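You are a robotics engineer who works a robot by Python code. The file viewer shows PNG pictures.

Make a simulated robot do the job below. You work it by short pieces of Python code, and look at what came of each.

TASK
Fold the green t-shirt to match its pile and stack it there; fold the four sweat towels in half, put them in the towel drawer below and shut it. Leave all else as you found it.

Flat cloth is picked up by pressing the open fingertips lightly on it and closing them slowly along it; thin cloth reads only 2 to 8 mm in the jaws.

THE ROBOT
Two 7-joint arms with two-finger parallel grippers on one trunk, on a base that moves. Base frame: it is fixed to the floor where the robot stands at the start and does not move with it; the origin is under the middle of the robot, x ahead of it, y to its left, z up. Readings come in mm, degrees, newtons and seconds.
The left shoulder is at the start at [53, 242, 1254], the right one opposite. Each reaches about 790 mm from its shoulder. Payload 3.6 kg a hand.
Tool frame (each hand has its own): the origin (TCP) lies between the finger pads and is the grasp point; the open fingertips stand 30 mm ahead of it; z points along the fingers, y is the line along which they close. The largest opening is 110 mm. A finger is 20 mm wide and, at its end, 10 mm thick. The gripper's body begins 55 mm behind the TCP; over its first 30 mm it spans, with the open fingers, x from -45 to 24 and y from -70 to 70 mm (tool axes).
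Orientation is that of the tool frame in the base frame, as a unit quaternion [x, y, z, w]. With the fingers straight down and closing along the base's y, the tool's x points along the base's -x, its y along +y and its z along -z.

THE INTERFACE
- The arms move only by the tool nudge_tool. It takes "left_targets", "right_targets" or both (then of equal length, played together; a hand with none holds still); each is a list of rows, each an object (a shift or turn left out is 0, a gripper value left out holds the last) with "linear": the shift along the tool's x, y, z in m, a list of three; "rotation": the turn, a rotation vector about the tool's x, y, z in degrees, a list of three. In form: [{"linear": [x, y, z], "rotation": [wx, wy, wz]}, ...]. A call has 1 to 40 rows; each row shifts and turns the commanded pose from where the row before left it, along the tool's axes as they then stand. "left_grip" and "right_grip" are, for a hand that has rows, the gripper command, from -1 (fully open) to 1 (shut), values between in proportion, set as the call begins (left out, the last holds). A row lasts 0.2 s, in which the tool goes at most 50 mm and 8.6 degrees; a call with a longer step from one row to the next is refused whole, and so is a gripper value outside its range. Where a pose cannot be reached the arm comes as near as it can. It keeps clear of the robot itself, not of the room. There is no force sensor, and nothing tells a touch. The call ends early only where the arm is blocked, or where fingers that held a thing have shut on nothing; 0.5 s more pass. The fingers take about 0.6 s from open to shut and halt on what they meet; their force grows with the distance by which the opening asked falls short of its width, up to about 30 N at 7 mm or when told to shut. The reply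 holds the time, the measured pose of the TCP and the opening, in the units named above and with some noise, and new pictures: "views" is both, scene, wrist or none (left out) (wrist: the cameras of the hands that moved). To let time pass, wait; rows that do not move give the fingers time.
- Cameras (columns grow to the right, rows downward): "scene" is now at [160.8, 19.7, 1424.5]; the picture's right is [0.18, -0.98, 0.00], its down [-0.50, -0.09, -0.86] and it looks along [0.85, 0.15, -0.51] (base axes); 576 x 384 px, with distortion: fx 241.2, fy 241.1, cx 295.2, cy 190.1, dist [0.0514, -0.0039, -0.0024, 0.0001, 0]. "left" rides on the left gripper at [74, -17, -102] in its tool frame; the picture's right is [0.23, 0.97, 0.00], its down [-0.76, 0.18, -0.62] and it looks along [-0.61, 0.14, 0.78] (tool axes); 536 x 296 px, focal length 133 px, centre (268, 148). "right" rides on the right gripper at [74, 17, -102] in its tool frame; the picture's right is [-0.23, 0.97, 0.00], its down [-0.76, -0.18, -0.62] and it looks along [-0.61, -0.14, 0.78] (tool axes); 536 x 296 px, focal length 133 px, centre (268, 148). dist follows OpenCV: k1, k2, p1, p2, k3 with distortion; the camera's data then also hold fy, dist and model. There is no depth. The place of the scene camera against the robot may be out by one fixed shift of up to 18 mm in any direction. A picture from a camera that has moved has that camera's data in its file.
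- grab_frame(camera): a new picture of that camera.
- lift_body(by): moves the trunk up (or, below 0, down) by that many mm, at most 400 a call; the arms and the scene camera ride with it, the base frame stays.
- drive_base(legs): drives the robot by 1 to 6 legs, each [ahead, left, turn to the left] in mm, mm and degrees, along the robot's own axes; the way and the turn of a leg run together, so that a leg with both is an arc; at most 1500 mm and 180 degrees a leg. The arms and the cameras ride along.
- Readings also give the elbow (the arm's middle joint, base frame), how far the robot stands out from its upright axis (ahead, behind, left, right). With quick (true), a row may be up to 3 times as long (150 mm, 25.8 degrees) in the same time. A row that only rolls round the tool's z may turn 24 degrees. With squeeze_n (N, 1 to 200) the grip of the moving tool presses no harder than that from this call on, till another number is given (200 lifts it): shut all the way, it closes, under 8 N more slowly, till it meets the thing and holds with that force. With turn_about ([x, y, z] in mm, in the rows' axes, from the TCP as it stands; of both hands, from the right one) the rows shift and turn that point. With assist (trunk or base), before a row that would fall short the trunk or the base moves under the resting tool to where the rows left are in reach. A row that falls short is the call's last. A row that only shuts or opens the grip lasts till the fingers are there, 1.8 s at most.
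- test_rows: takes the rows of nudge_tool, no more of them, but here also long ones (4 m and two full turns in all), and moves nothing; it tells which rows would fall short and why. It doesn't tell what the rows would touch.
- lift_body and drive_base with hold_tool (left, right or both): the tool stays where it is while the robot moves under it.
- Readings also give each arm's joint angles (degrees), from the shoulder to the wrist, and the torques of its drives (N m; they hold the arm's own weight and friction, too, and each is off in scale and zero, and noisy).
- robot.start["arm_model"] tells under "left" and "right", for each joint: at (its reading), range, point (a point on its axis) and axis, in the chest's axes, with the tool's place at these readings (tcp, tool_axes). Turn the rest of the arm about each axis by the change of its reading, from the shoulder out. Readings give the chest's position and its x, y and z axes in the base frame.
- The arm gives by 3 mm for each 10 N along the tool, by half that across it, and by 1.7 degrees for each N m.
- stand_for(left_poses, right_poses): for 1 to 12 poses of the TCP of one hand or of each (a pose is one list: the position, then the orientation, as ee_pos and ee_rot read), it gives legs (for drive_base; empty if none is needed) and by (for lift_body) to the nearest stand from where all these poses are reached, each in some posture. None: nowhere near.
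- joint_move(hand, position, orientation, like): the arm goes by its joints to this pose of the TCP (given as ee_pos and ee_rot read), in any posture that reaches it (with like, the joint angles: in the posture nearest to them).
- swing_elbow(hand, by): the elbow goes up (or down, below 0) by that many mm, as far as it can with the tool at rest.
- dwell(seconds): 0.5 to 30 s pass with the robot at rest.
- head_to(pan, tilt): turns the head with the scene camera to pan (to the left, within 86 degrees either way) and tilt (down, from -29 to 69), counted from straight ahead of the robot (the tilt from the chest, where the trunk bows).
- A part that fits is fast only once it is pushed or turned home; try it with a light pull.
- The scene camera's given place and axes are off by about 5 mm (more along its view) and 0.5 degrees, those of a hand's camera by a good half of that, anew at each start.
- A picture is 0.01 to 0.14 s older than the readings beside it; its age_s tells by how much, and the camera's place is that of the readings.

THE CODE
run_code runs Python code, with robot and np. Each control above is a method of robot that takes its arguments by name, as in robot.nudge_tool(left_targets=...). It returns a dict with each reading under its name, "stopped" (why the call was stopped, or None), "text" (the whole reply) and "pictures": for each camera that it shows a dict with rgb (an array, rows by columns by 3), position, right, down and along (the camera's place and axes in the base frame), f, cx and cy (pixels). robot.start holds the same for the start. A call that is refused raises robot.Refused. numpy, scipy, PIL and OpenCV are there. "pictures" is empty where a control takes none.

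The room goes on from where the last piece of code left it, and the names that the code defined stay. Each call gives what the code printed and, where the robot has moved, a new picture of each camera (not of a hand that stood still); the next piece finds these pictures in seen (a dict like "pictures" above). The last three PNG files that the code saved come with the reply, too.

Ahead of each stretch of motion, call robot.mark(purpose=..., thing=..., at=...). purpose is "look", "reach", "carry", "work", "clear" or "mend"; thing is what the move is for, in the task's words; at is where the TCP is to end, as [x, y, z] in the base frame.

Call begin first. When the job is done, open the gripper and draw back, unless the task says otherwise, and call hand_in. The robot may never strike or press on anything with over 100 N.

Request:
begin()

```text
The code runs in /workdir/runs/start0.
time_s: 0.0
left_ee_pos: [379.0, 384.0, 894.6]
left_ee_rot: [0.0, 1.0, -0.002, -0.002]
left_width: 109.9
left_joint angles: [-56.9, 128.9, 13.7, 109.7, 102.3, -39.5, 55.4]
left_joint torques: [13.18, 4.39, 3.57, -1.08, 0.1, -0.08, -0.04]
left_elbow: [243.9, 480.0, 1323.1]
right_ee_pos: [447.5, 52.2, 825.2]
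right_ee_rot: [-0.001, 1.0, 0.002, 0.002]
right_width: 109.9
right_joint angles: [81.7, -7.9, -121.2, 61.6, -107.4, 67.8, -125.6]
right_joint torques: [12.01, -1.03, 6.73, 0.21, -0.02, 0.06, 0.12]
right_elbow: [347.0, -174.2, 1168.0]
trunk travel left (down, up): [-369.0, 394.0]
robot x, y, heading: [0.8, -1.2, -0.0]
stands out: [500.0, 270.0, 560.0, 300.0]
chest position: [33.9, 0.2, 1255.9]
chest axes: [[0.9957, 0.0, -0.093], [0.0, 1.0, -0.0002], [0.093, 0.0002, 0.9957]]
head pan, tilt: [10.3, 30.4]
at 0 s; pictures: scene, right, left
```

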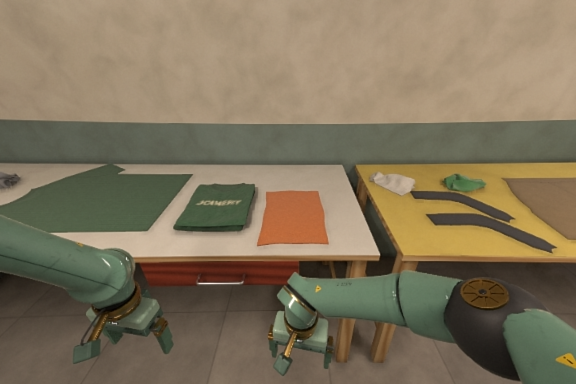

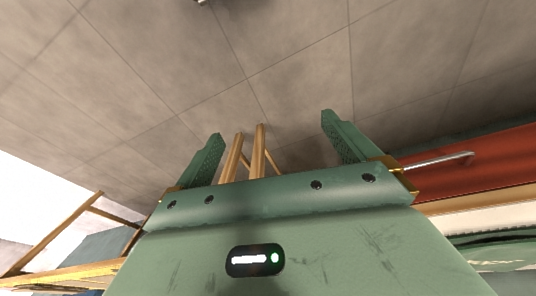

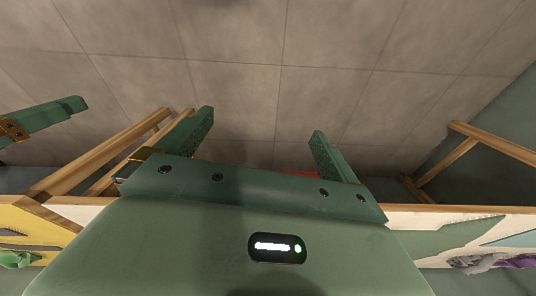

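```python
import json
from PIL import Image
s=robot.start
for k,v in s.items():
    if k not in('pictures','text'): print(k, v)
for k,p in s['pictures'].items():
    print(k,{a:b for a,b in p.items() if a!='rgb'})
im=Image.fromarray(s['pictures']['scene']['rgb']); im.resize((1728,1152),Image.LANCZOS).save('a.png')
```

```text
stopped None
time_s 0.0
left_ee_pos [379.0, 384.0, 894.6]
left_ee_rot [0.0, 1.0, -0.002, -0.002]
left_width 109.9
left_joint angles [-56.9, 128.9, 13.7, 109.7, 102.3, -39.5, 55.4]
left_joint torques [13.18, 4.39, 3.57, -1.08, 0.1, -0.08, -0.04]
left_elbow [243.9, 480.0, 1323.1]
right_ee_pos [447.5, 52.2, 825.2]
right_ee_rot [-0.001, 1.0, 0.002, 0.002]
right_width 109.9
right_joint angles [81.7, -7.9, -121.2, 61.6, -107.4, 67.8, -125.6]
right_joint torques [12.01, -1.03, 6.73, 0.21, -0.02, 0.06, 0.12]
right_elbow [347.0, -174.2, 1168.0]
trunk travel left (down, up) [-369.0, 394.0]
robot x, y, heading [0.8, -1.2, -0.0]
stands out [500.0, 270.0, 560.0, 300.0]
chest position [33.9, 0.2, 1255.9]
chest axes [[0.9957, 0.0, -0.093], [0.0, 1.0, -0.0002], [0.093, 0.0002, 0.9957]]
head pan, tilt [10.3, 30.4]
arm_model {'left': {'at': [-56.89, 128.89, 13.66, 109.68, 102.26, -39.53, 55.36], 'range': [[-66.0, 170.0], [-23.0, 147.0], [-147.0, 147.0], [2.0, 144.0], [-164.0, 164.0], [-164.0, 164.0], [-172.0, 172.0]], 'point': [[19.4, 173.4, 0.3], [19.4, 241.4, 0.3], [68.6, 314.3, 32.4], [203.4, 480.0, 86.6], [267.6, 462.9, 16.5], [359.3, 384.2, -137.7], [364.3, 383.9, -192.5]], 'axis': [[0.0, -1.0, -0.0002], [0.5466, 0.0002, -0.8374], [-0.5257, -0.7783, -0.3433], [-0.5043, 0.6102, -0.611], [-0.468, 0.4015, 0.7872], [-0.7554, -0.4893, 0.4358], [-0.0909, 0.005, 0.9959]], 'slides': [False, False, False, False, False, False, False], 'tcp': [376.6, 383.3, -326.9], 'tool_axes':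 [[-0.9959, 0.0005, -0.0909], [0.001, 1.0, -0.005], [0.0909, -0.005, -0.9959]]}, 'right': {'at': [81.68, -7.92, -121.23, 61.63, -107.4, 67.78, -125.59], 'range': [[-66.0, 170.0], [-23.0, 147.0], [-147.0, 147.0], [2.0, 144.0], [-164.0, 164.0], [-164.0, 164.0], [-172.0, 172.0]], 'point': [[19.4, -173.9, 0.2], [19.4, -242.0, 0.2], [111.1, -229.1, -13.2], [319.6, -174.3, -58.9], [374.8, -107.7, -102.1], [433.0, 51.0, -200.9], [438.3, 51.2, -255.6]], 'axis': [[0.0, -1.0, -0.0002], [-0.1443, 0.0002, -0.9895], [0.9801, 0.1379, -0.1429], [0.0526, 0.5134, 0.8565], [0.2973, 0.8108, -0.5043], [-0.6527, 0.5049, -0.5649], [0.0977, 0.0035, -0.9952]], 'slides': [False, False, False, False, False, False, False], 'tcp': [451.5, 51.7, -390.0], 'tool_axes': [[-0.9952, -0.0012, -0.0977], [-0.0016, 1.0, 0.0034], [0.0977, 0.0035, -0.9952]]}}
scene {'position': array([ 160.8,   19.7, 1424.5]), 'right': array([ 1.787e-01, -9.839e-01,  1.000e-04]), 'down': array([-0.4984, -0.0906, -0.8622]), 'along': array([ 0.8483,  0.154 , -0.5065]), 'f': 241.2, 'cx': 295.2, 'cy': 190.1, 'fy': 241.1, 'dist': array([ 0.0514, -0.0039, -0.0024,  0.0001,  0.    ]), 'model': 'radial', 'age_s': 0.028}
right {'position': array([372.7,  68.8, 926.8]), 'right': array([0.2267, 0.9739, 0.0044]), 'down': array([ 0.759 , -0.1794,  0.6259]), 'along': array([ 0.6104, -0.1385, -0.7799]), 'f': 133.2, 'cx': 268.0, 'cy': 148.0, 'age_s': 0.035}
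left {'position': array([305.5, 366.9, 996.5]), 'right': array([-0.2259,  0.9742, -0.0045]), 'down': array([0.7636, 0.18  , 0.6201]), 'along': array([ 0.6049,  0.1366, -0.7844]), 'f': 133.2, 'cx': 268.0, 'cy': 148.0, 'age_s': 0.052}
at 0 s; pictures: a.png
```

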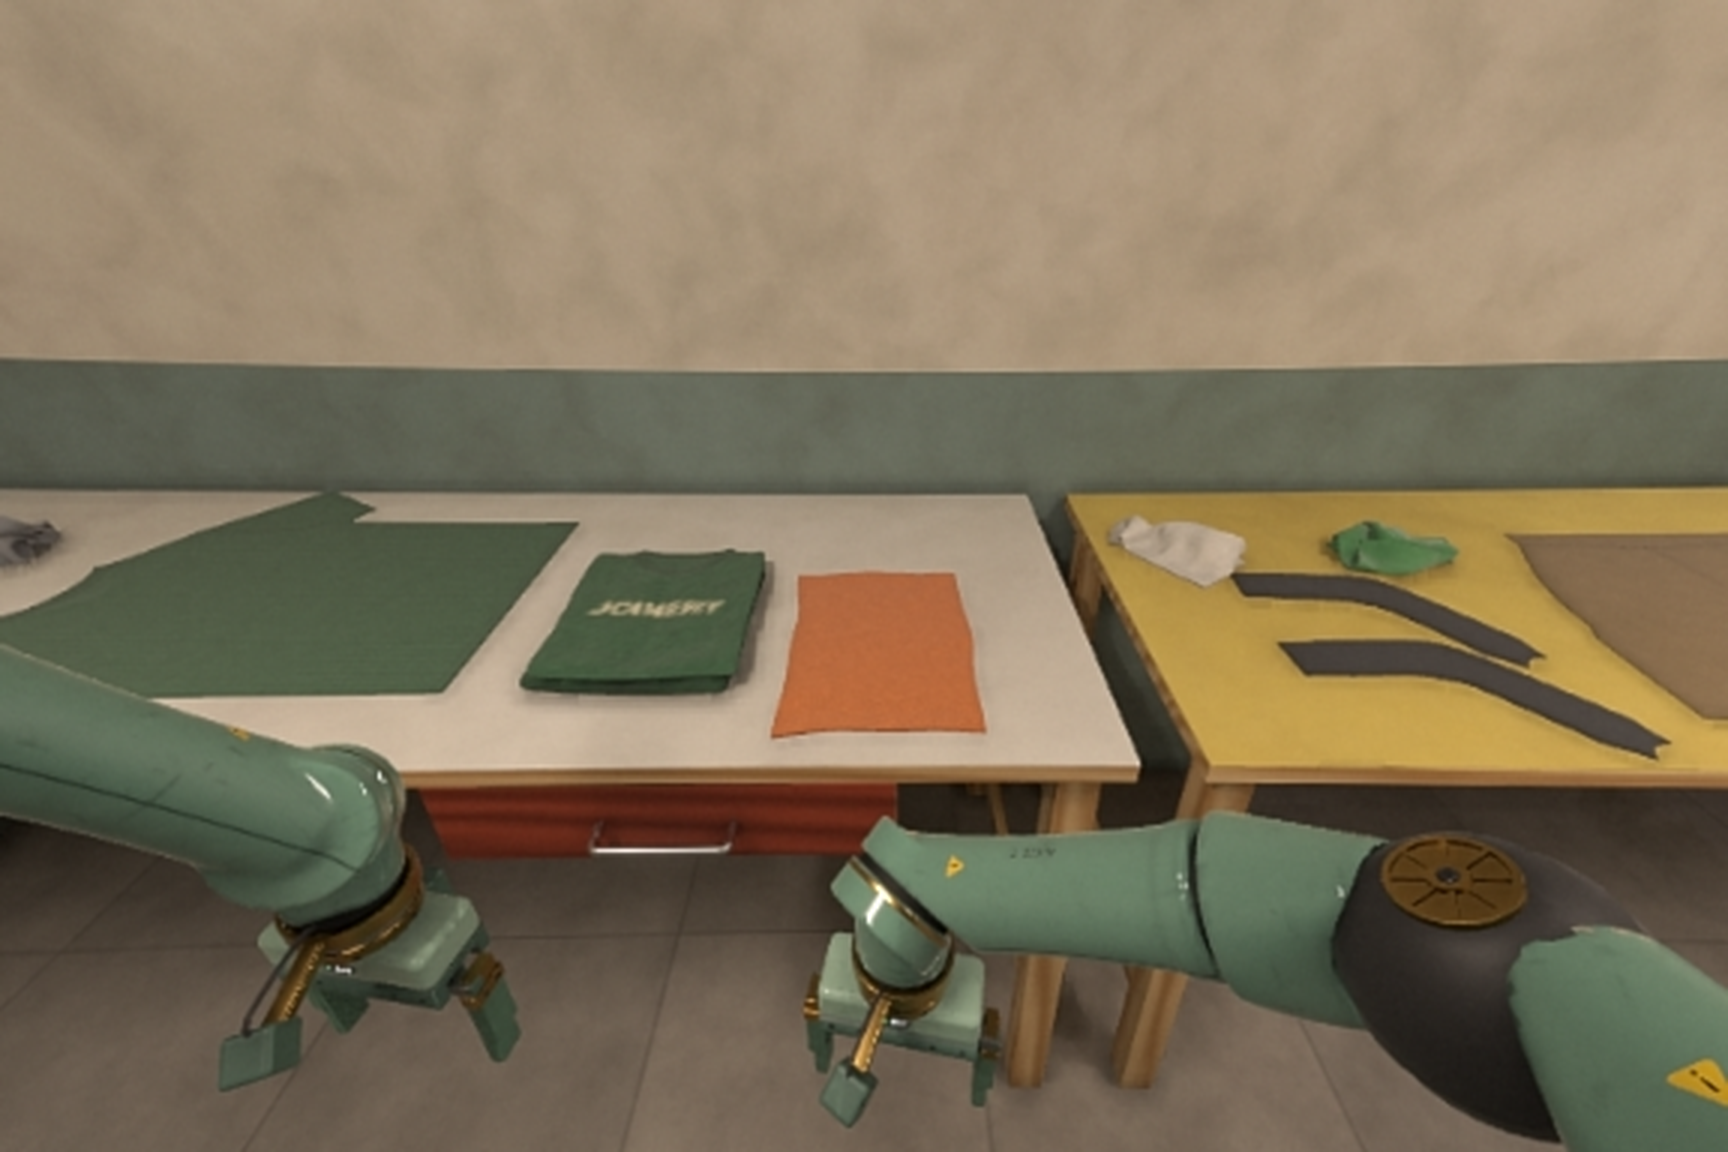

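```python
import cv2
from scipy.spatial.transform import Rotation as R
def big(p,name,k=3,box=None):
    im=Image.fromarray(p['rgb'] if isinstance(p,dict) else p)
    if box: im=im.crop(box)
    im.resize((int(im.width*k),int(im.height*k)),Image.LANCZOS).save(name)
def ray(p,u,v):
    if 'dist' in p:
        K=np.array([[p['f'],0,p['cx']],[0,p['fy'],p['cy']],[0,0,1]])
        x,y=cv2.undistortPoints(np.array([[[u,v]]],float),K,np.array(p['dist'],float))[0,0]
    else:
        x=(u-p['cx'])/p['f']; y=(v-p['cy'])/p['f']
    d=np.array(p['along'])+x*np.array(p['right'])+y*np.array(p['down'])
    return np.array(p['position'],float),d/np.linalg.norm(d)
def onz(p,u,v,z):
    o,d=ray(p,u,v); return o+d*(z-o[2])/d[2]
def proj(p,P):
    P=np.atleast_2d(np.array(P,float))-p['position']
    z=P@p['along']; x=P@p['right']/z; y=P@p['down']/z
    if 'dist' in p:
        k1,k2,p1,p2,k3=p['dist']; r2=x*x+y*y; g=1+k1*r2+k2*r2**2+k3*r2**3
        x,y=x*g+2*p1*x*y+p2*(r2+2*x*x), y*g+p1*(r2+2*y*y)+2*p2*x*y
        return np.stack([p['f']*x+p['cx'],p['fy']*y+p['cy']],-1)
    return np.stack([p['f']*x+p['cx'],p['f']*y+p['cy']],-1)
def tri(obs):
    A=np.zeros((3,3));b=np.zeros(3)
    for p,u,v in obs:
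        o,d=ray(p,u,v); M=np.eye(3)-np.outer(d,d); A+=M; b+=M@o
    X=np.linalg.solve(A,b)
    return X,[np.round(proj(p,X)[0]-[u,v],1) for p,u,v in obs]
S0=s['pictures']['scene']
robot.mark(purpose="look",thing="the tables with the shirt and the towels",at=[379,384,895])
r=robot.head_to(pan=55,tilt=25); S1=r['pictures']['scene']; big(S1,'a.png')
r=robot.head_to(pan=-40,tilt=25); S2=r['pictures']['scene']; big(S2,'b.png')
```

```text
at 4 s; pictures: scene, a.png, b.png
```

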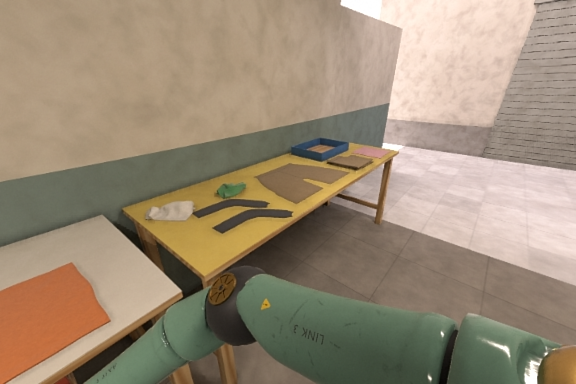

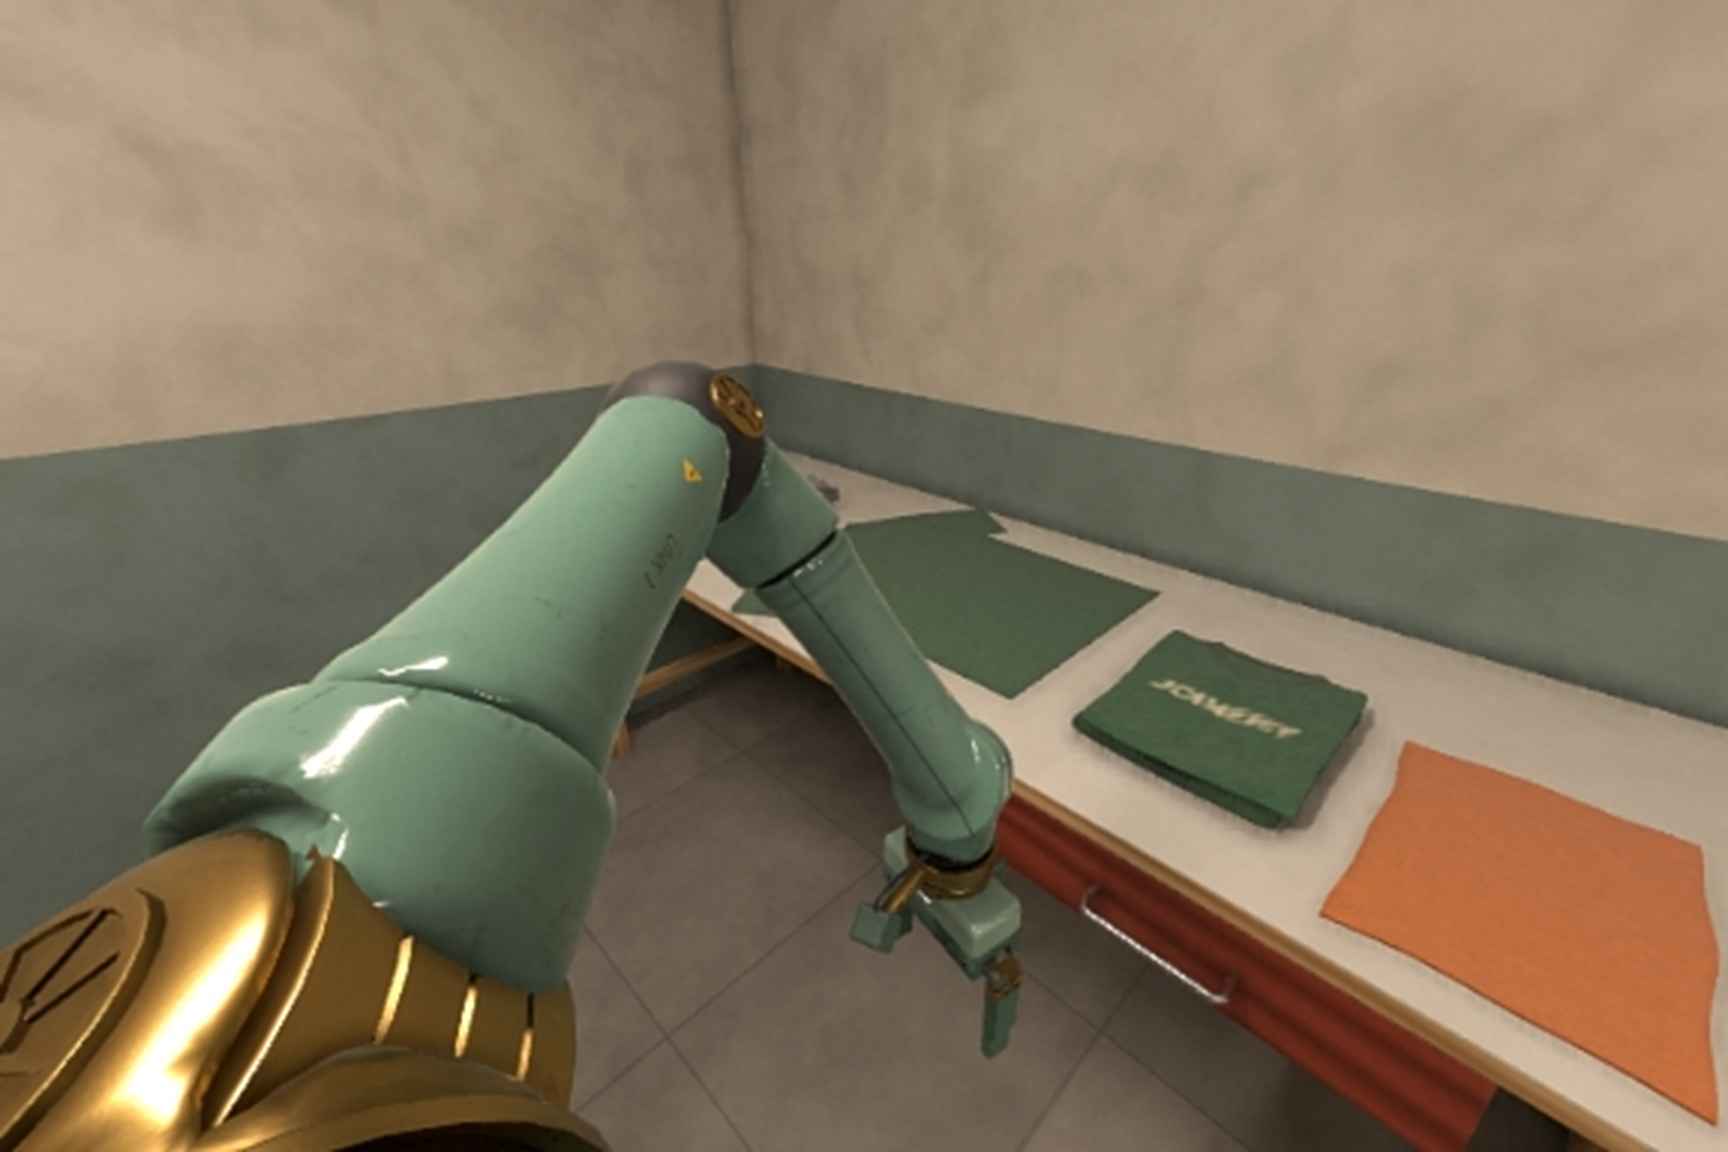

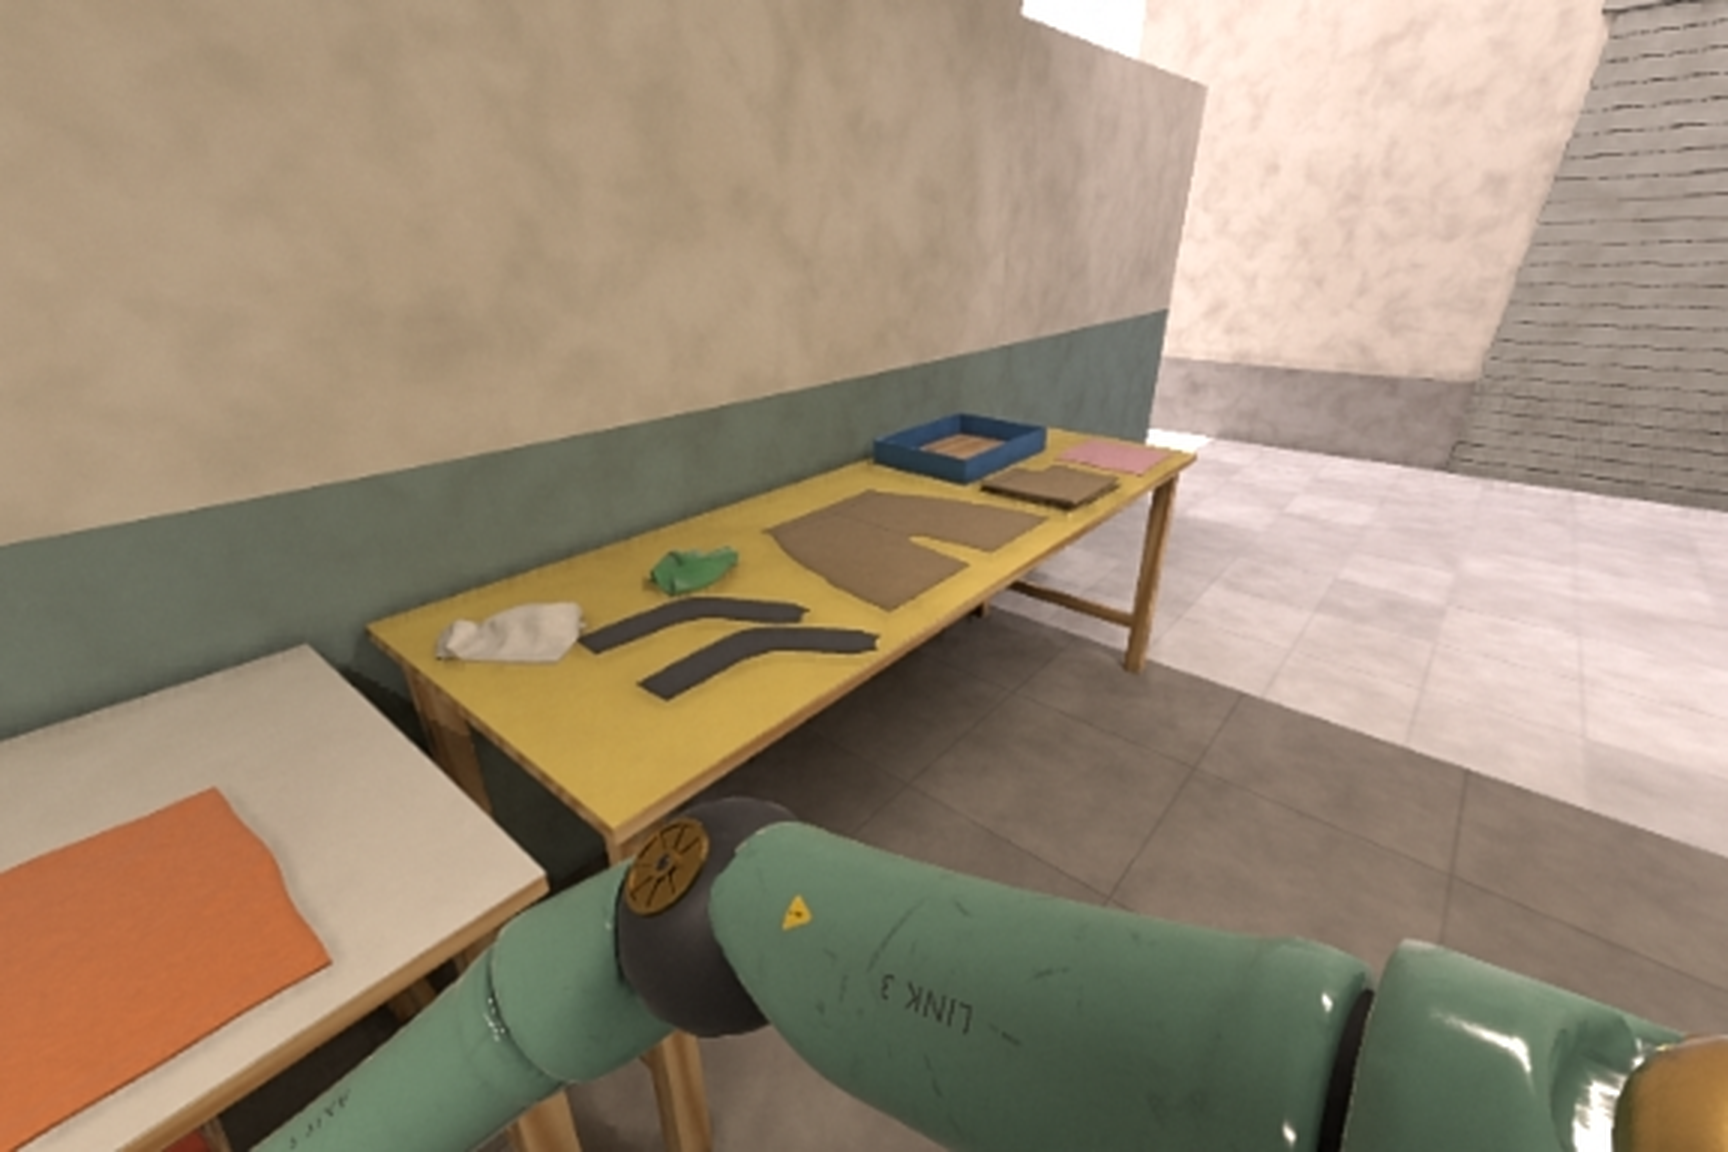

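```python
big(s['pictures']['left'],'a.png',3)
big(s['pictures']['left'],'b.png',8,(360,170,536,296))
big(s['pictures']['right'],'c.png',3)
```

```text
at 4 s; pictures: a.png, b.png, c.png
```

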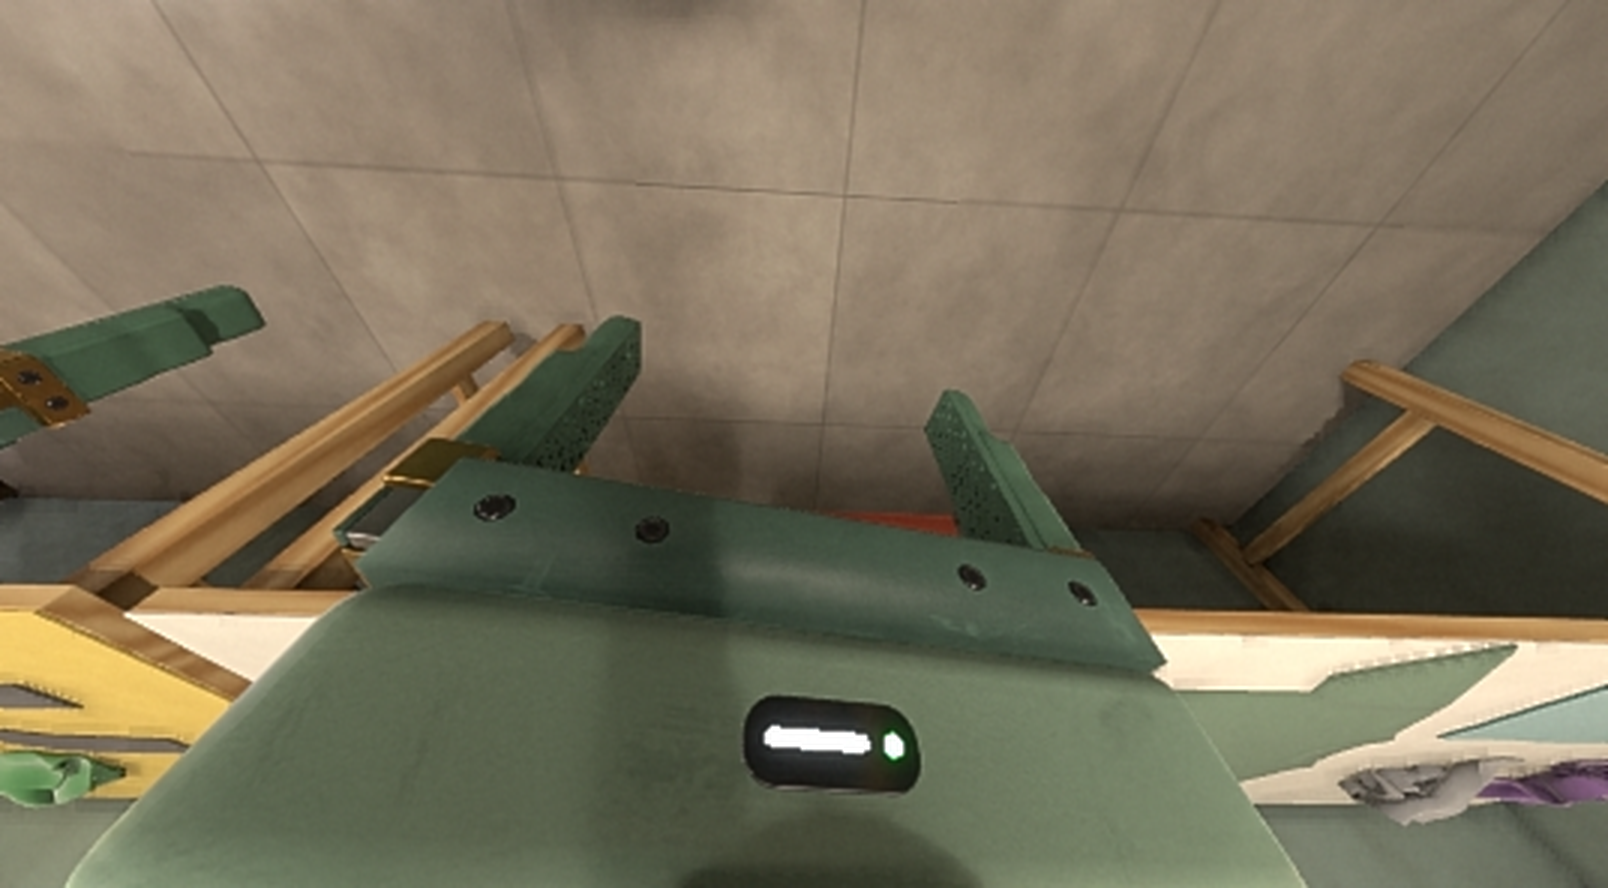

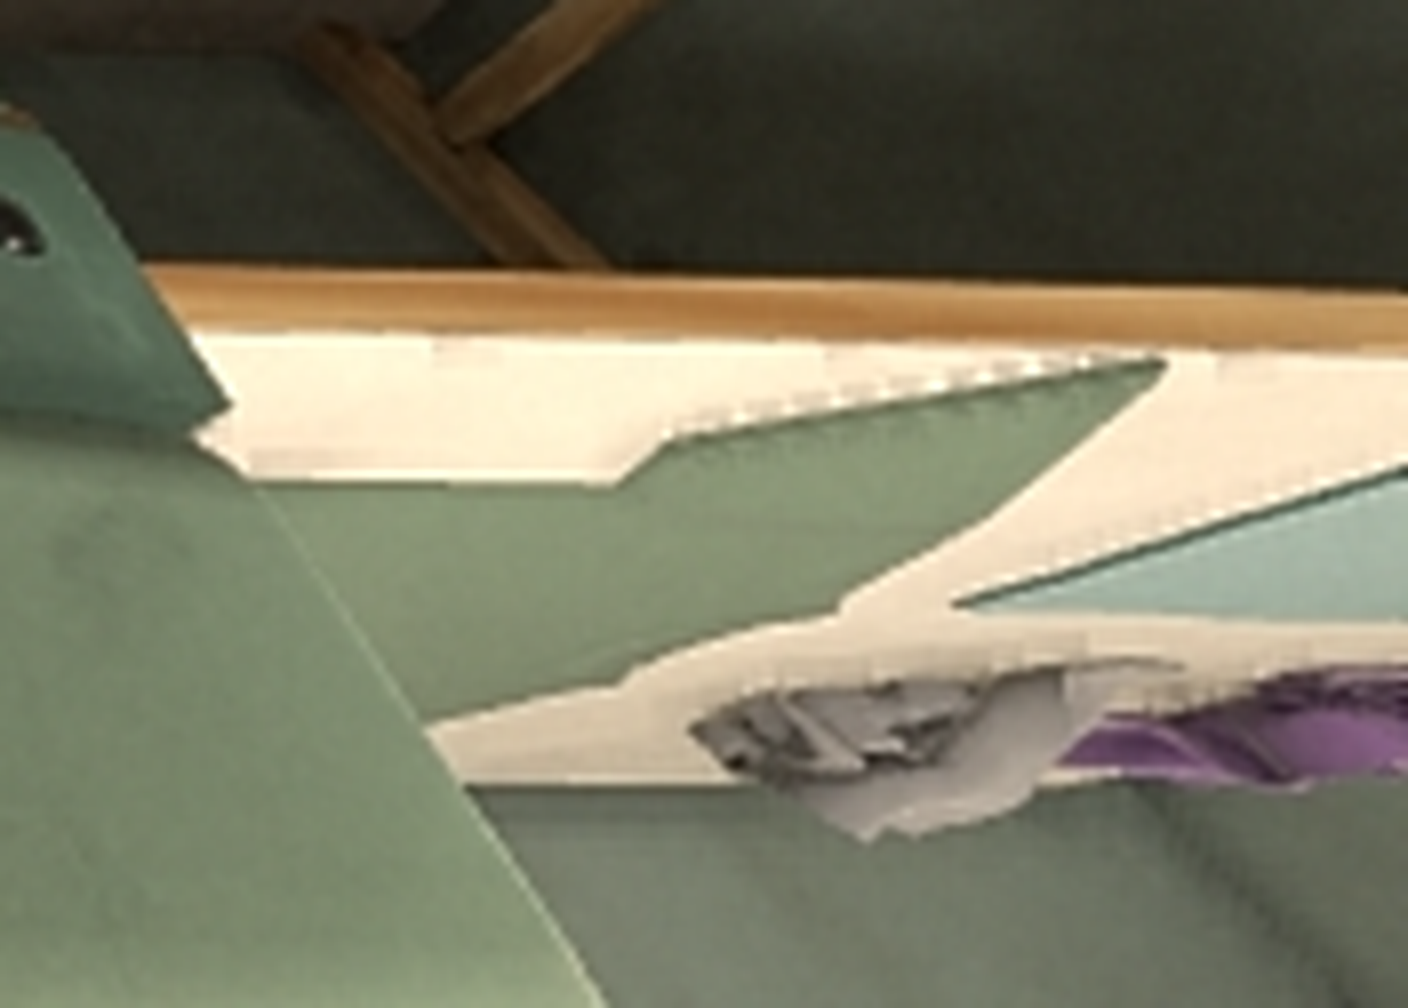

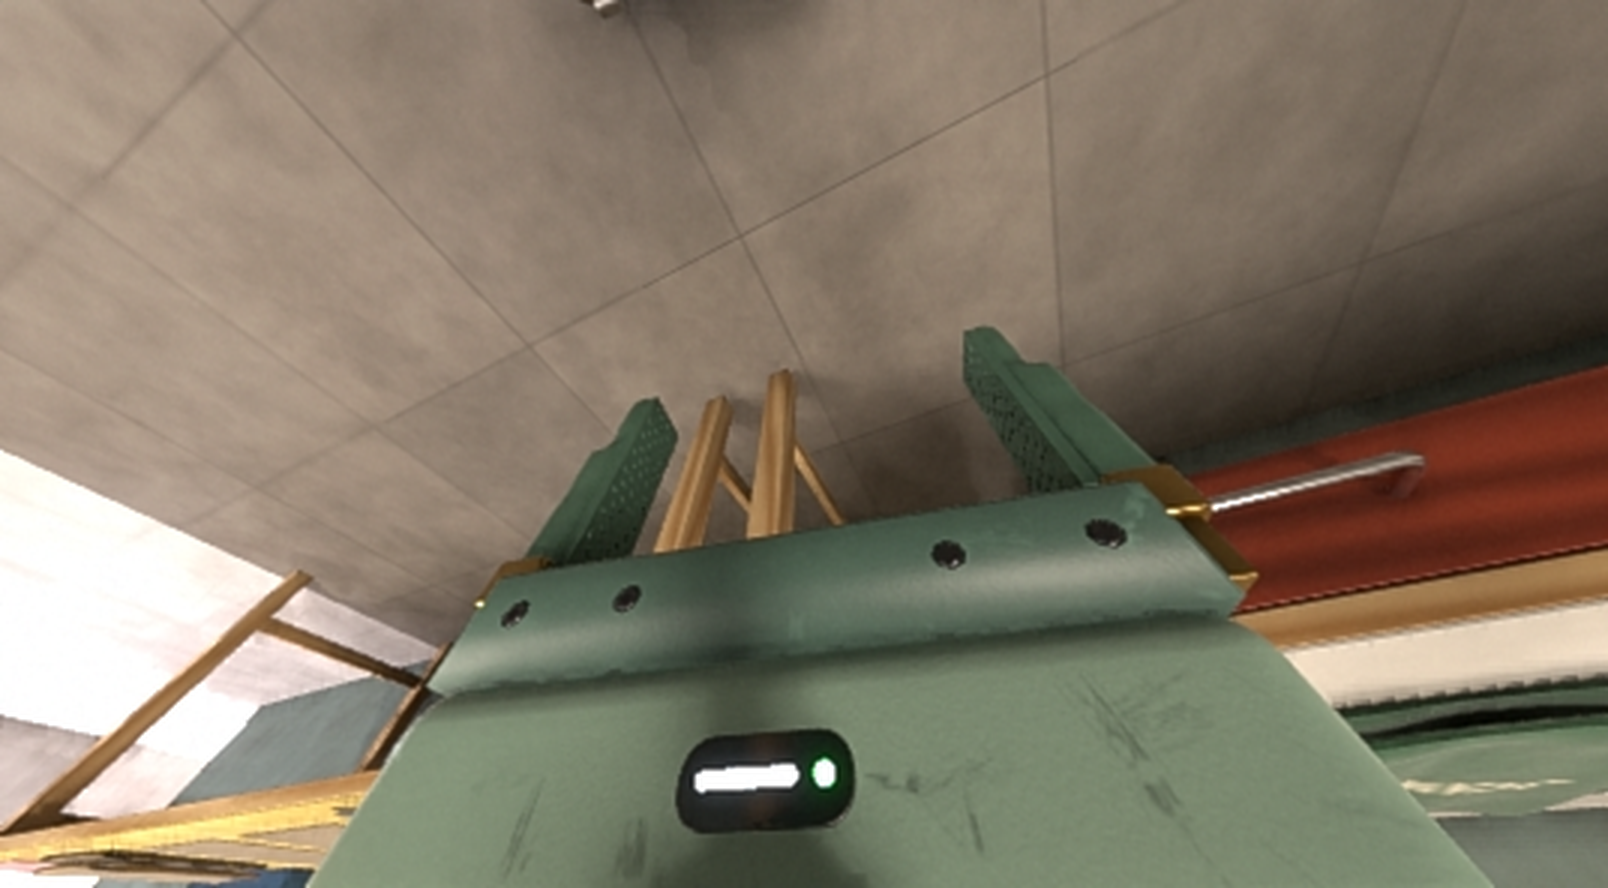

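```python
L0=s['pictures']['left']; R0=s['pictures']['right']
c=lambda u,v,k=3:((u+0.5)/k-0.5,(v+0.5)/k-0.5)
print('white corner',tri([(S0,*c(1139,765)),(S2,*c(545,877)),(L0,*c(150,613))]))
print('yellow corner',tri([(S0,*c(1208,766)),(S2,*c(617,829)),(L0,*c(45,612))]))
print('feet',onz(S0,*c(1027,1087),0),onz(S0,*c(1133,1087),0), onz(R0,*c(782,371),0),onz(R0,*c(718,397),0),onz(L0,*c(570,325),0),onz(L0,*c(495,322),0), onz(L0,*c(1355,365),0))
print('handle', tri([(S0,*c(592,850)),(S1,*c(1083,908)),(R0,*c(1420,460))]))
for z in (750,780,800,820):
    print(z,[np.round(onz(S0,*c(*q),z)) for q in [(1139,765),(1027,494),(400,772),(0,490)]])
```

```text
white corner (array([ 809.42112057, -160.93431516,  803.75037856]), [array([1.2, 1.7]), array([0.3, 1. ]), array([0.7, 3.1])])
yellow corner (array([ 816.57080389, -239.05316993,  810.36082422]), [array([2.6, 1.7]), array([-0.4,  2. ]), array([1.2, 3.6])])
feet [ 846.97994272 -103.55269906    0.        ] [ 882.19660137 -283.51333802    0.        ] [845.16652692 -98.0676106    0.        ] [ 881.41103575 -287.37911947    0.        ] [ 828.92566902 -137.92273964    0.        ] [ 864.47166358 -324.82523448    0.        ] [ 4.59215999e+02  1.93716939e+03 -1.13686838e-13]
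handle (array([660.12278472, 460.52926198, 709.83957092]), [array([-0.5,  0.7]), array([ 0.3, -0.3]), array([-0.6,  0.5])])
750 [array([ 874., -173.,  750.]), array([1683.,  -24.,  750.]), array([702., 726., 750.]), array([1280., 2115.,  750.])]
780 [array([ 842., -165.,  780.]), array([1615.,  -22.,  780.]), array([678., 694., 780.]), array([1230., 2022.,  780.])]
800 [array([ 821., -159.,  800.]), array([1570.,  -20.,  800.]), array([662., 673., 800.]), array([1197., 1960.,  800.])]
820 [array([ 800., -153.,  820.]), array([1525.,  -19.,  820.]), array([646., 652., 820.]), array([1164., 1897.,  820.])]
at 4 s; pictures: none, as the robot has not moved
```

```python
TH=np.radians(10.6); 
def setframe(th):
    global TH,EU,EV,RT
    TH=th; EU=np.array([np.cos(th),np.sin(th),0]); EV=np.array([-np.sin(th),np.cos(th),0]); RT=np.stack([EU,EV,[0,0,1]],1)
setframe(TH)
def W(u,v,z): return RT@np.array([u,v,z],float)
def T(P): return np.array(P,float)@RT
def top(p,z,u0,u1,v0,v1,k=1.0,name='a.png',grid=100,marks=()):
    us=np.arange(u1,u0,-1/k); vs=np.arange(v1,v0,-1/k)
    U,V=np.meshgrid(us,vs,indexing='ij')
    P=np.stack([U,V,np.full_like(U,z)],-1).reshape(-1,3)@RT.T
    q=proj(p,P).astype(np.float32)
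    bad=((P-p['position'])@p['along'])<=0.3*np.linalg.norm(P-p['position'],axis=1)
    q[bad]=-10
    q=q.reshape(U.shape+(2,))
    im=cv2.remap(np.ascontiguousarray(p['rgb']),q[...,0],q[...,1],cv2.INTER_CUBIC)
    raw=im.copy()
    if grid:
        ov=im.copy()
        for u in np.arange(np.ceil(u0/grid)*grid,u1,grid):
            y=int((u1-u)*k); cv2.line(ov,(0,y),(im.shape[1],y),(0,0,255),1)
        for v in np.arange(np.ceil(v0/grid)*grid,v1,grid):
            x=int((v1-v)*k); cv2.line(ov,(x,0),(x,im.shape[0]),(0,0,255),1)
        im=cv2.addWeighted(ov,0.3,im,0.7,0)
        for u in np.arange(np.ceil(u0/grid)*grid,u1,grid):
            y=int((u1-u)*k); cv2.putText(im,'%d'%u,(2,y-2),0,0.45,(255,255,0),1,cv2.LINE_AA)
        for v in np.arange(np.ceil(v0/grid)*grid,v1,grid):
            x=int((v1-v)*k); cv2.putText(im,'%d'%v,(x+2,12),0,0.45,(255,255,0),1,cv2.LINE_AA)
    for u,v in marks: cv2.drawMarker(im,(int((v1-v)*k),int((u1-u)*k)),(255,0,0),0,12,1)
    if name: Image.fromarray(im).save(name)
    return raw
top(S0,800,650,1650,-900,1900,0.6,'a.png');
top(S1,800,650,1650,-400,2100,0.65,'b.png');
top(S2,800,650,1650,-2700,-200,0.65,'c.png');
```

```text
at 4 s; pictures: a.png, b.png, c.png
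```

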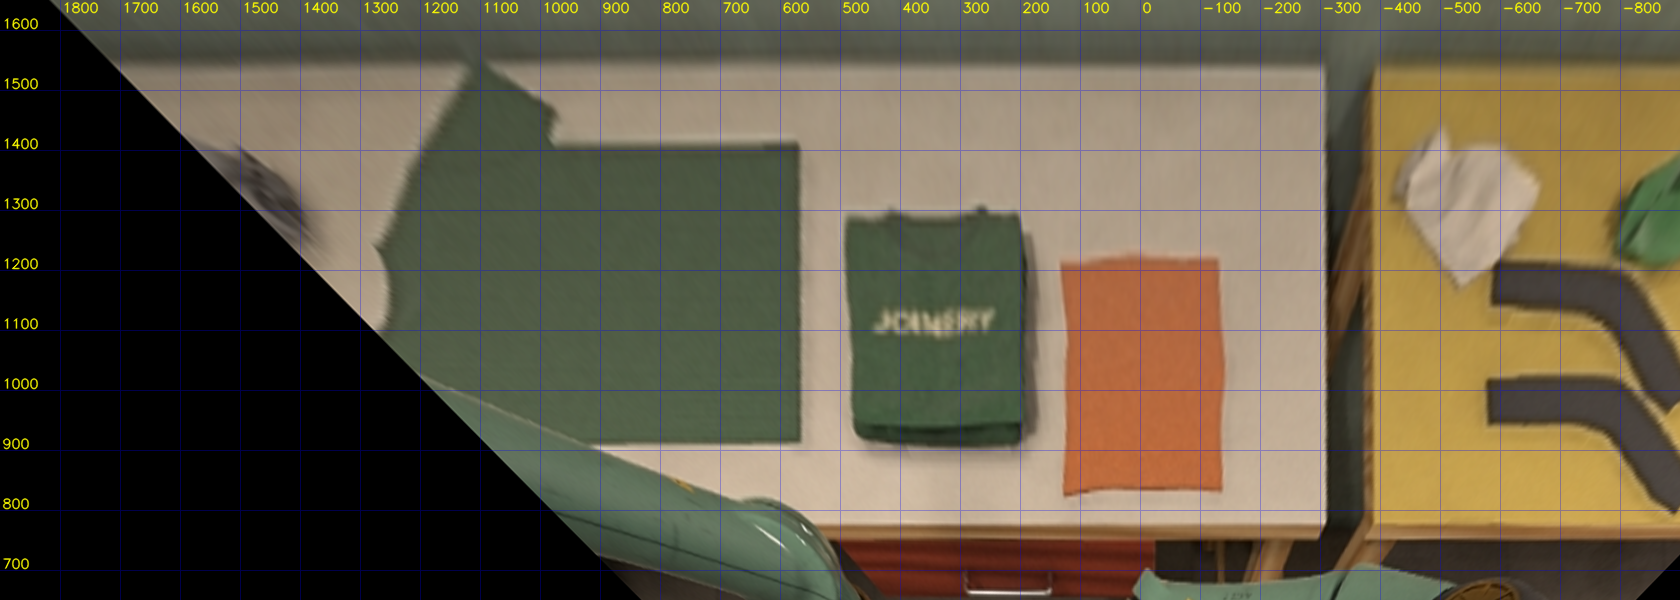

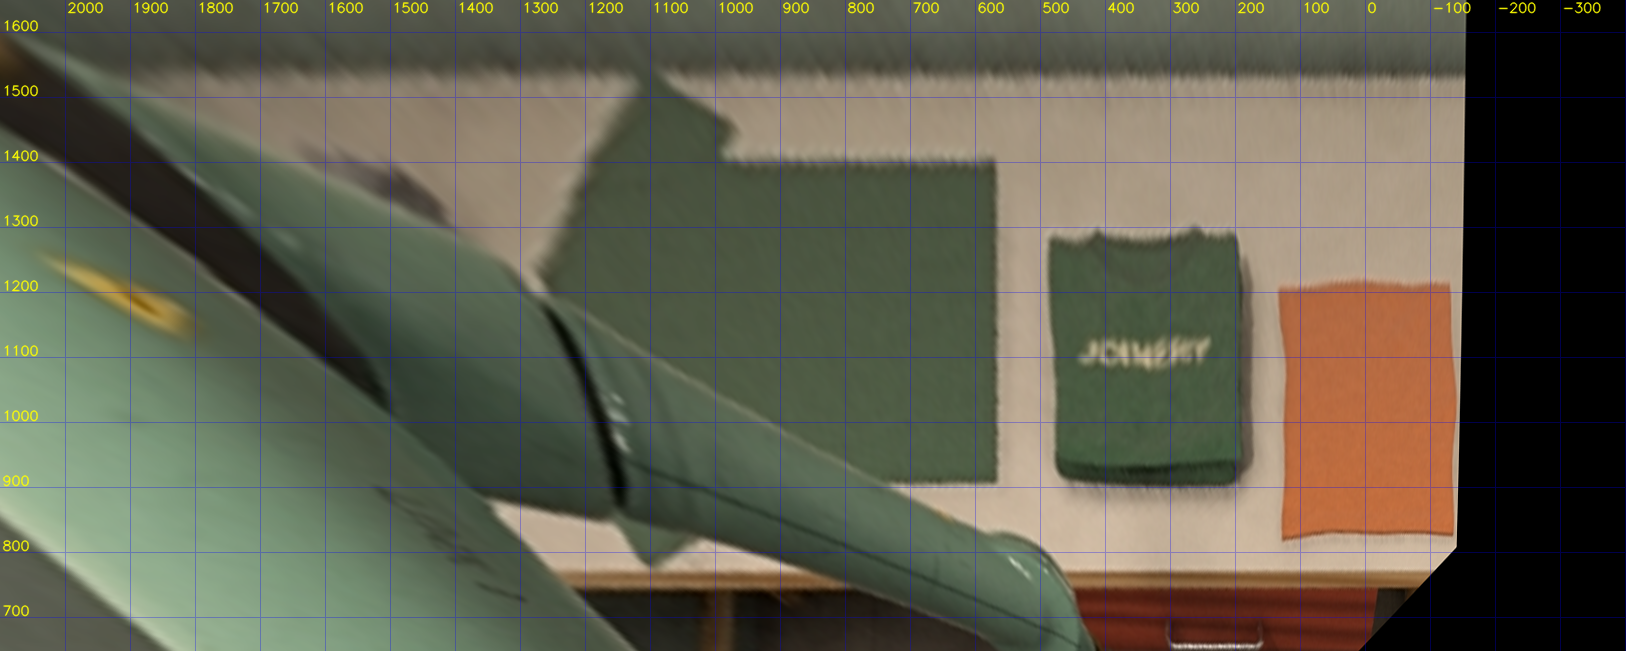

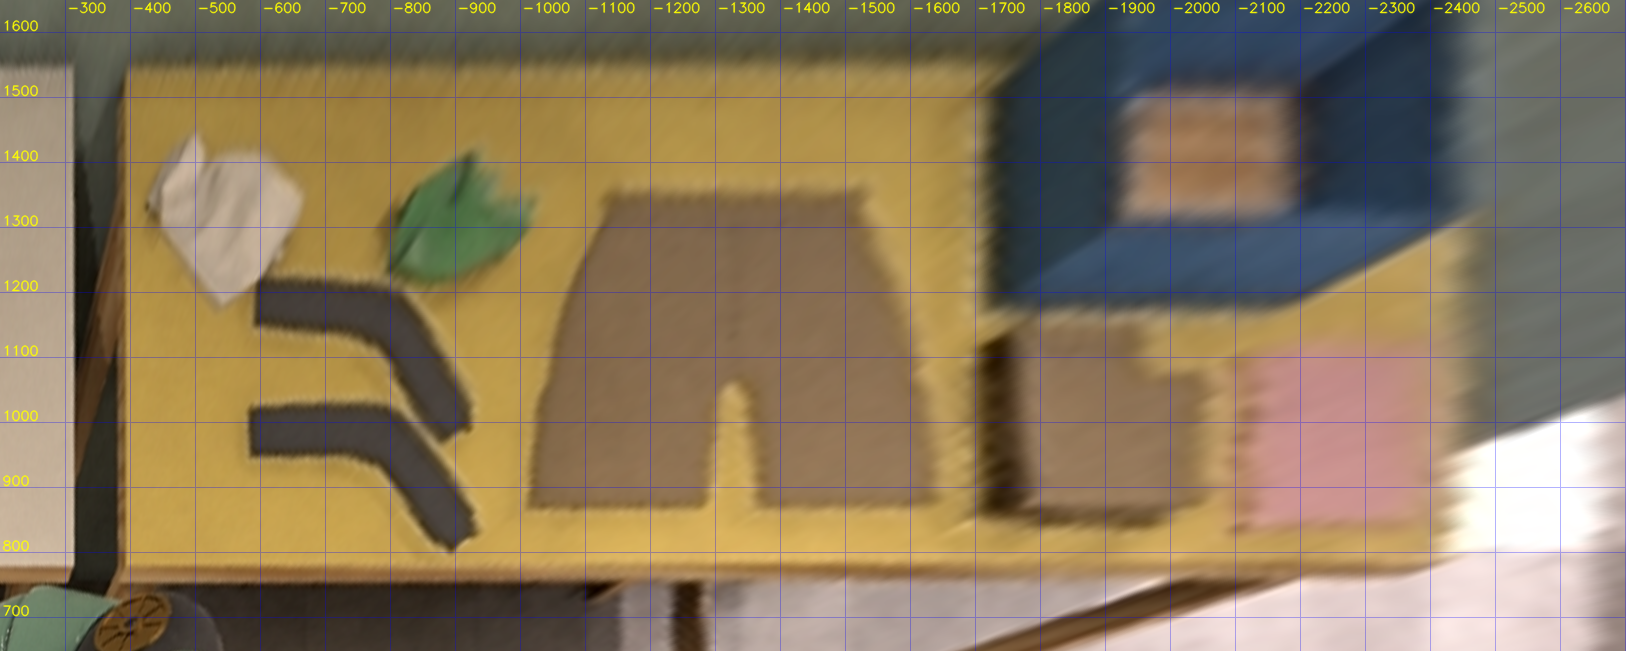

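```python
def ori(yaw=0,tilt=0,tdir=0,roll=0):
    # fingers down; yaw (deg, in table frame) of the hand; then fingers leaned by tilt toward table direction tdir
    R0_=R.from_quat([0,1,0,0])
    a=np.radians(tdir); ax=np.array([np.sin(a),-np.cos(a),0])
    return R.from_euler('z',TH)*R.from_rotvec(ax*np.radians(tilt))*R.from_euler('z',yaw,degrees=True)*R0_
print(ori(0,30,0).apply([0,0,1]))
def P7(u,v,z,o): return [float(x) for x in W(u,v,z)]+[float(x) for x in o.as_quat()]
for tl in (0,20,40):
  for uu in (1400,1500):
    r=robot.stand_for(left_poses=[P7(uu,1100,830,ori(0,tl))],right_poses=[P7(1400,600,830,ori(0,tl))])
    print(tl,uu,{k:v for k,v in r.items() if k!='pictures'})
```

```text
[ 0.49146767  0.09197568 -0.8660254 ]
0 1400 {'stopped': None, 'text': 'legs: None\nby: None', 'legs': None, 'by': None}
0 1500 {'stopped': None, 'text': 'legs: None\nby: None', 'legs': None, 'by': None}
20 1400 {'stopped': None, 'text': 'legs: None\nby: None', 'legs': None, 'by': None}
20 1500 {'stopped': None, 'text': 'legs: None\nby: None', 'legs': None, 'by': None}
40 1400 {'stopped': None, 'text': 'legs: [[525.0, 975.0, 0.0], [0.0, 0.0, 15.0]]\nby: -100.0', 'legs': [[525.0, 975.0, 0.0], [0.0, 0.0, 15.0]], 'by': -100.0}
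40 1500 {'stopped': None, 'text': 'legs: None\nby: None', 'legs': None, 'by': None}
at 4 s; pictures: scene
```

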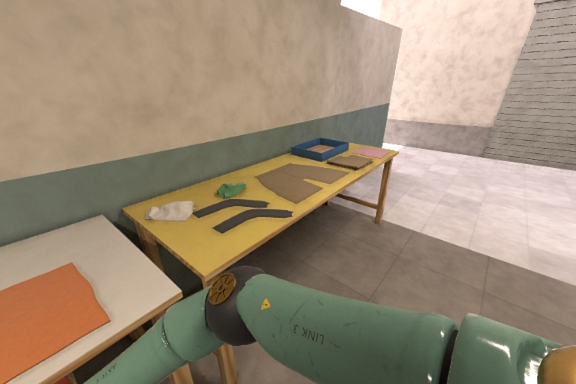

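```python
AM=s['arm_model']
def fk(h,q):
    m=AM[h]; Rm=np.eye(3); t=np.zeros(3); pts=[]
    for i in range(7):
        p=np.array(m['point'][i]); a=np.array(m['axis'][i]); a=a/np.linalg.norm(a)
        Ri=R.from_rotvec(a*np.radians(q[i]-m['at'][i])).as_matrix()
        pts.append(Rm@p+t)
        t=Rm@(p-Ri@p)+t; Rm=Rm@Ri
    return Rm@np.array(m['tcp'])+t, Rm@np.array(m['tool_axes']).T, pts
for h in('left','right'):
    p,Rm,pts=fk(h,np.zeros(7)); print(h,np.round(p),np.round(Rm,2),np.round(pts))
def Q7(x,y,z,tl=0,yaw=0): return [x,y,z]+[float(a) for a in (R.from_euler('y',-tl,degrees=True)*R.from_euler('z',yaw,degrees=True)*R.from_quat([0,1,0,0])).as_quat()]
for tl in (0,20,40):
  for x in (600,700,800,900,1000):
    r=robot.stand_for(left_poses=[Q7(x,250,830,tl)],right_poses=[Q7(x,-250,830,tl)])
    print(tl,x,r['legs'],r['by'])
```

```text
left [  20.  242. -790.] [[-1. -0.  0.]
 [-0.  1.  0.]
 [-0.  0. -1.]] [[  19.  173.    0.]
 [  19.  241.    0.]
 [  19.  241.  -93.]
 [  49.  241. -312.]
 [  20.  241. -404.]
 [  20.  241. -600.]
 [  20.  241. -655.]]
right [  20. -242. -790.] [[-1. -0.  0.]
 [-0.  1.  0.]
 [-0.  0. -1.]] [[  19. -174.    0.]
 [  19. -242.    0.]
 [  19. -242.  -93.]
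 [  49. -242. -312.]
 [  20. -242. -404.]
 [  20. -242. -600.]
 [  20. -242. -655.]]
0 600 [] -200.0
0 700 [[75.0, 0.0, 0.0]] -300.0
0 800 [[225.0, 0.0, 0.0]] -200.0
0 900 [[300.0, 0.0, 0.0]] -200.0
0 1000 [[375.0, 0.0, 0.0]] -300.0
20 600 [] -100.0
20 700 [] -300.0
20 800 [[150.0, 0.0, 0.0]] -200.0
20 900 [[300.0, 0.0, 0.0]] -100.0
20 1000 [[300.0, 0.0, 0.0]] -300.0
40 600 [] -100.0
40 700 [] -200.0
40 800 [[150.0, 0.0, 0.0]] -100.0
40 900 [[150.0, 0.0, 0.0]] -300.0
40 1000 [[300.0, 0.0, 0.0]] -200.0
at 4 s; pictures: scene
```

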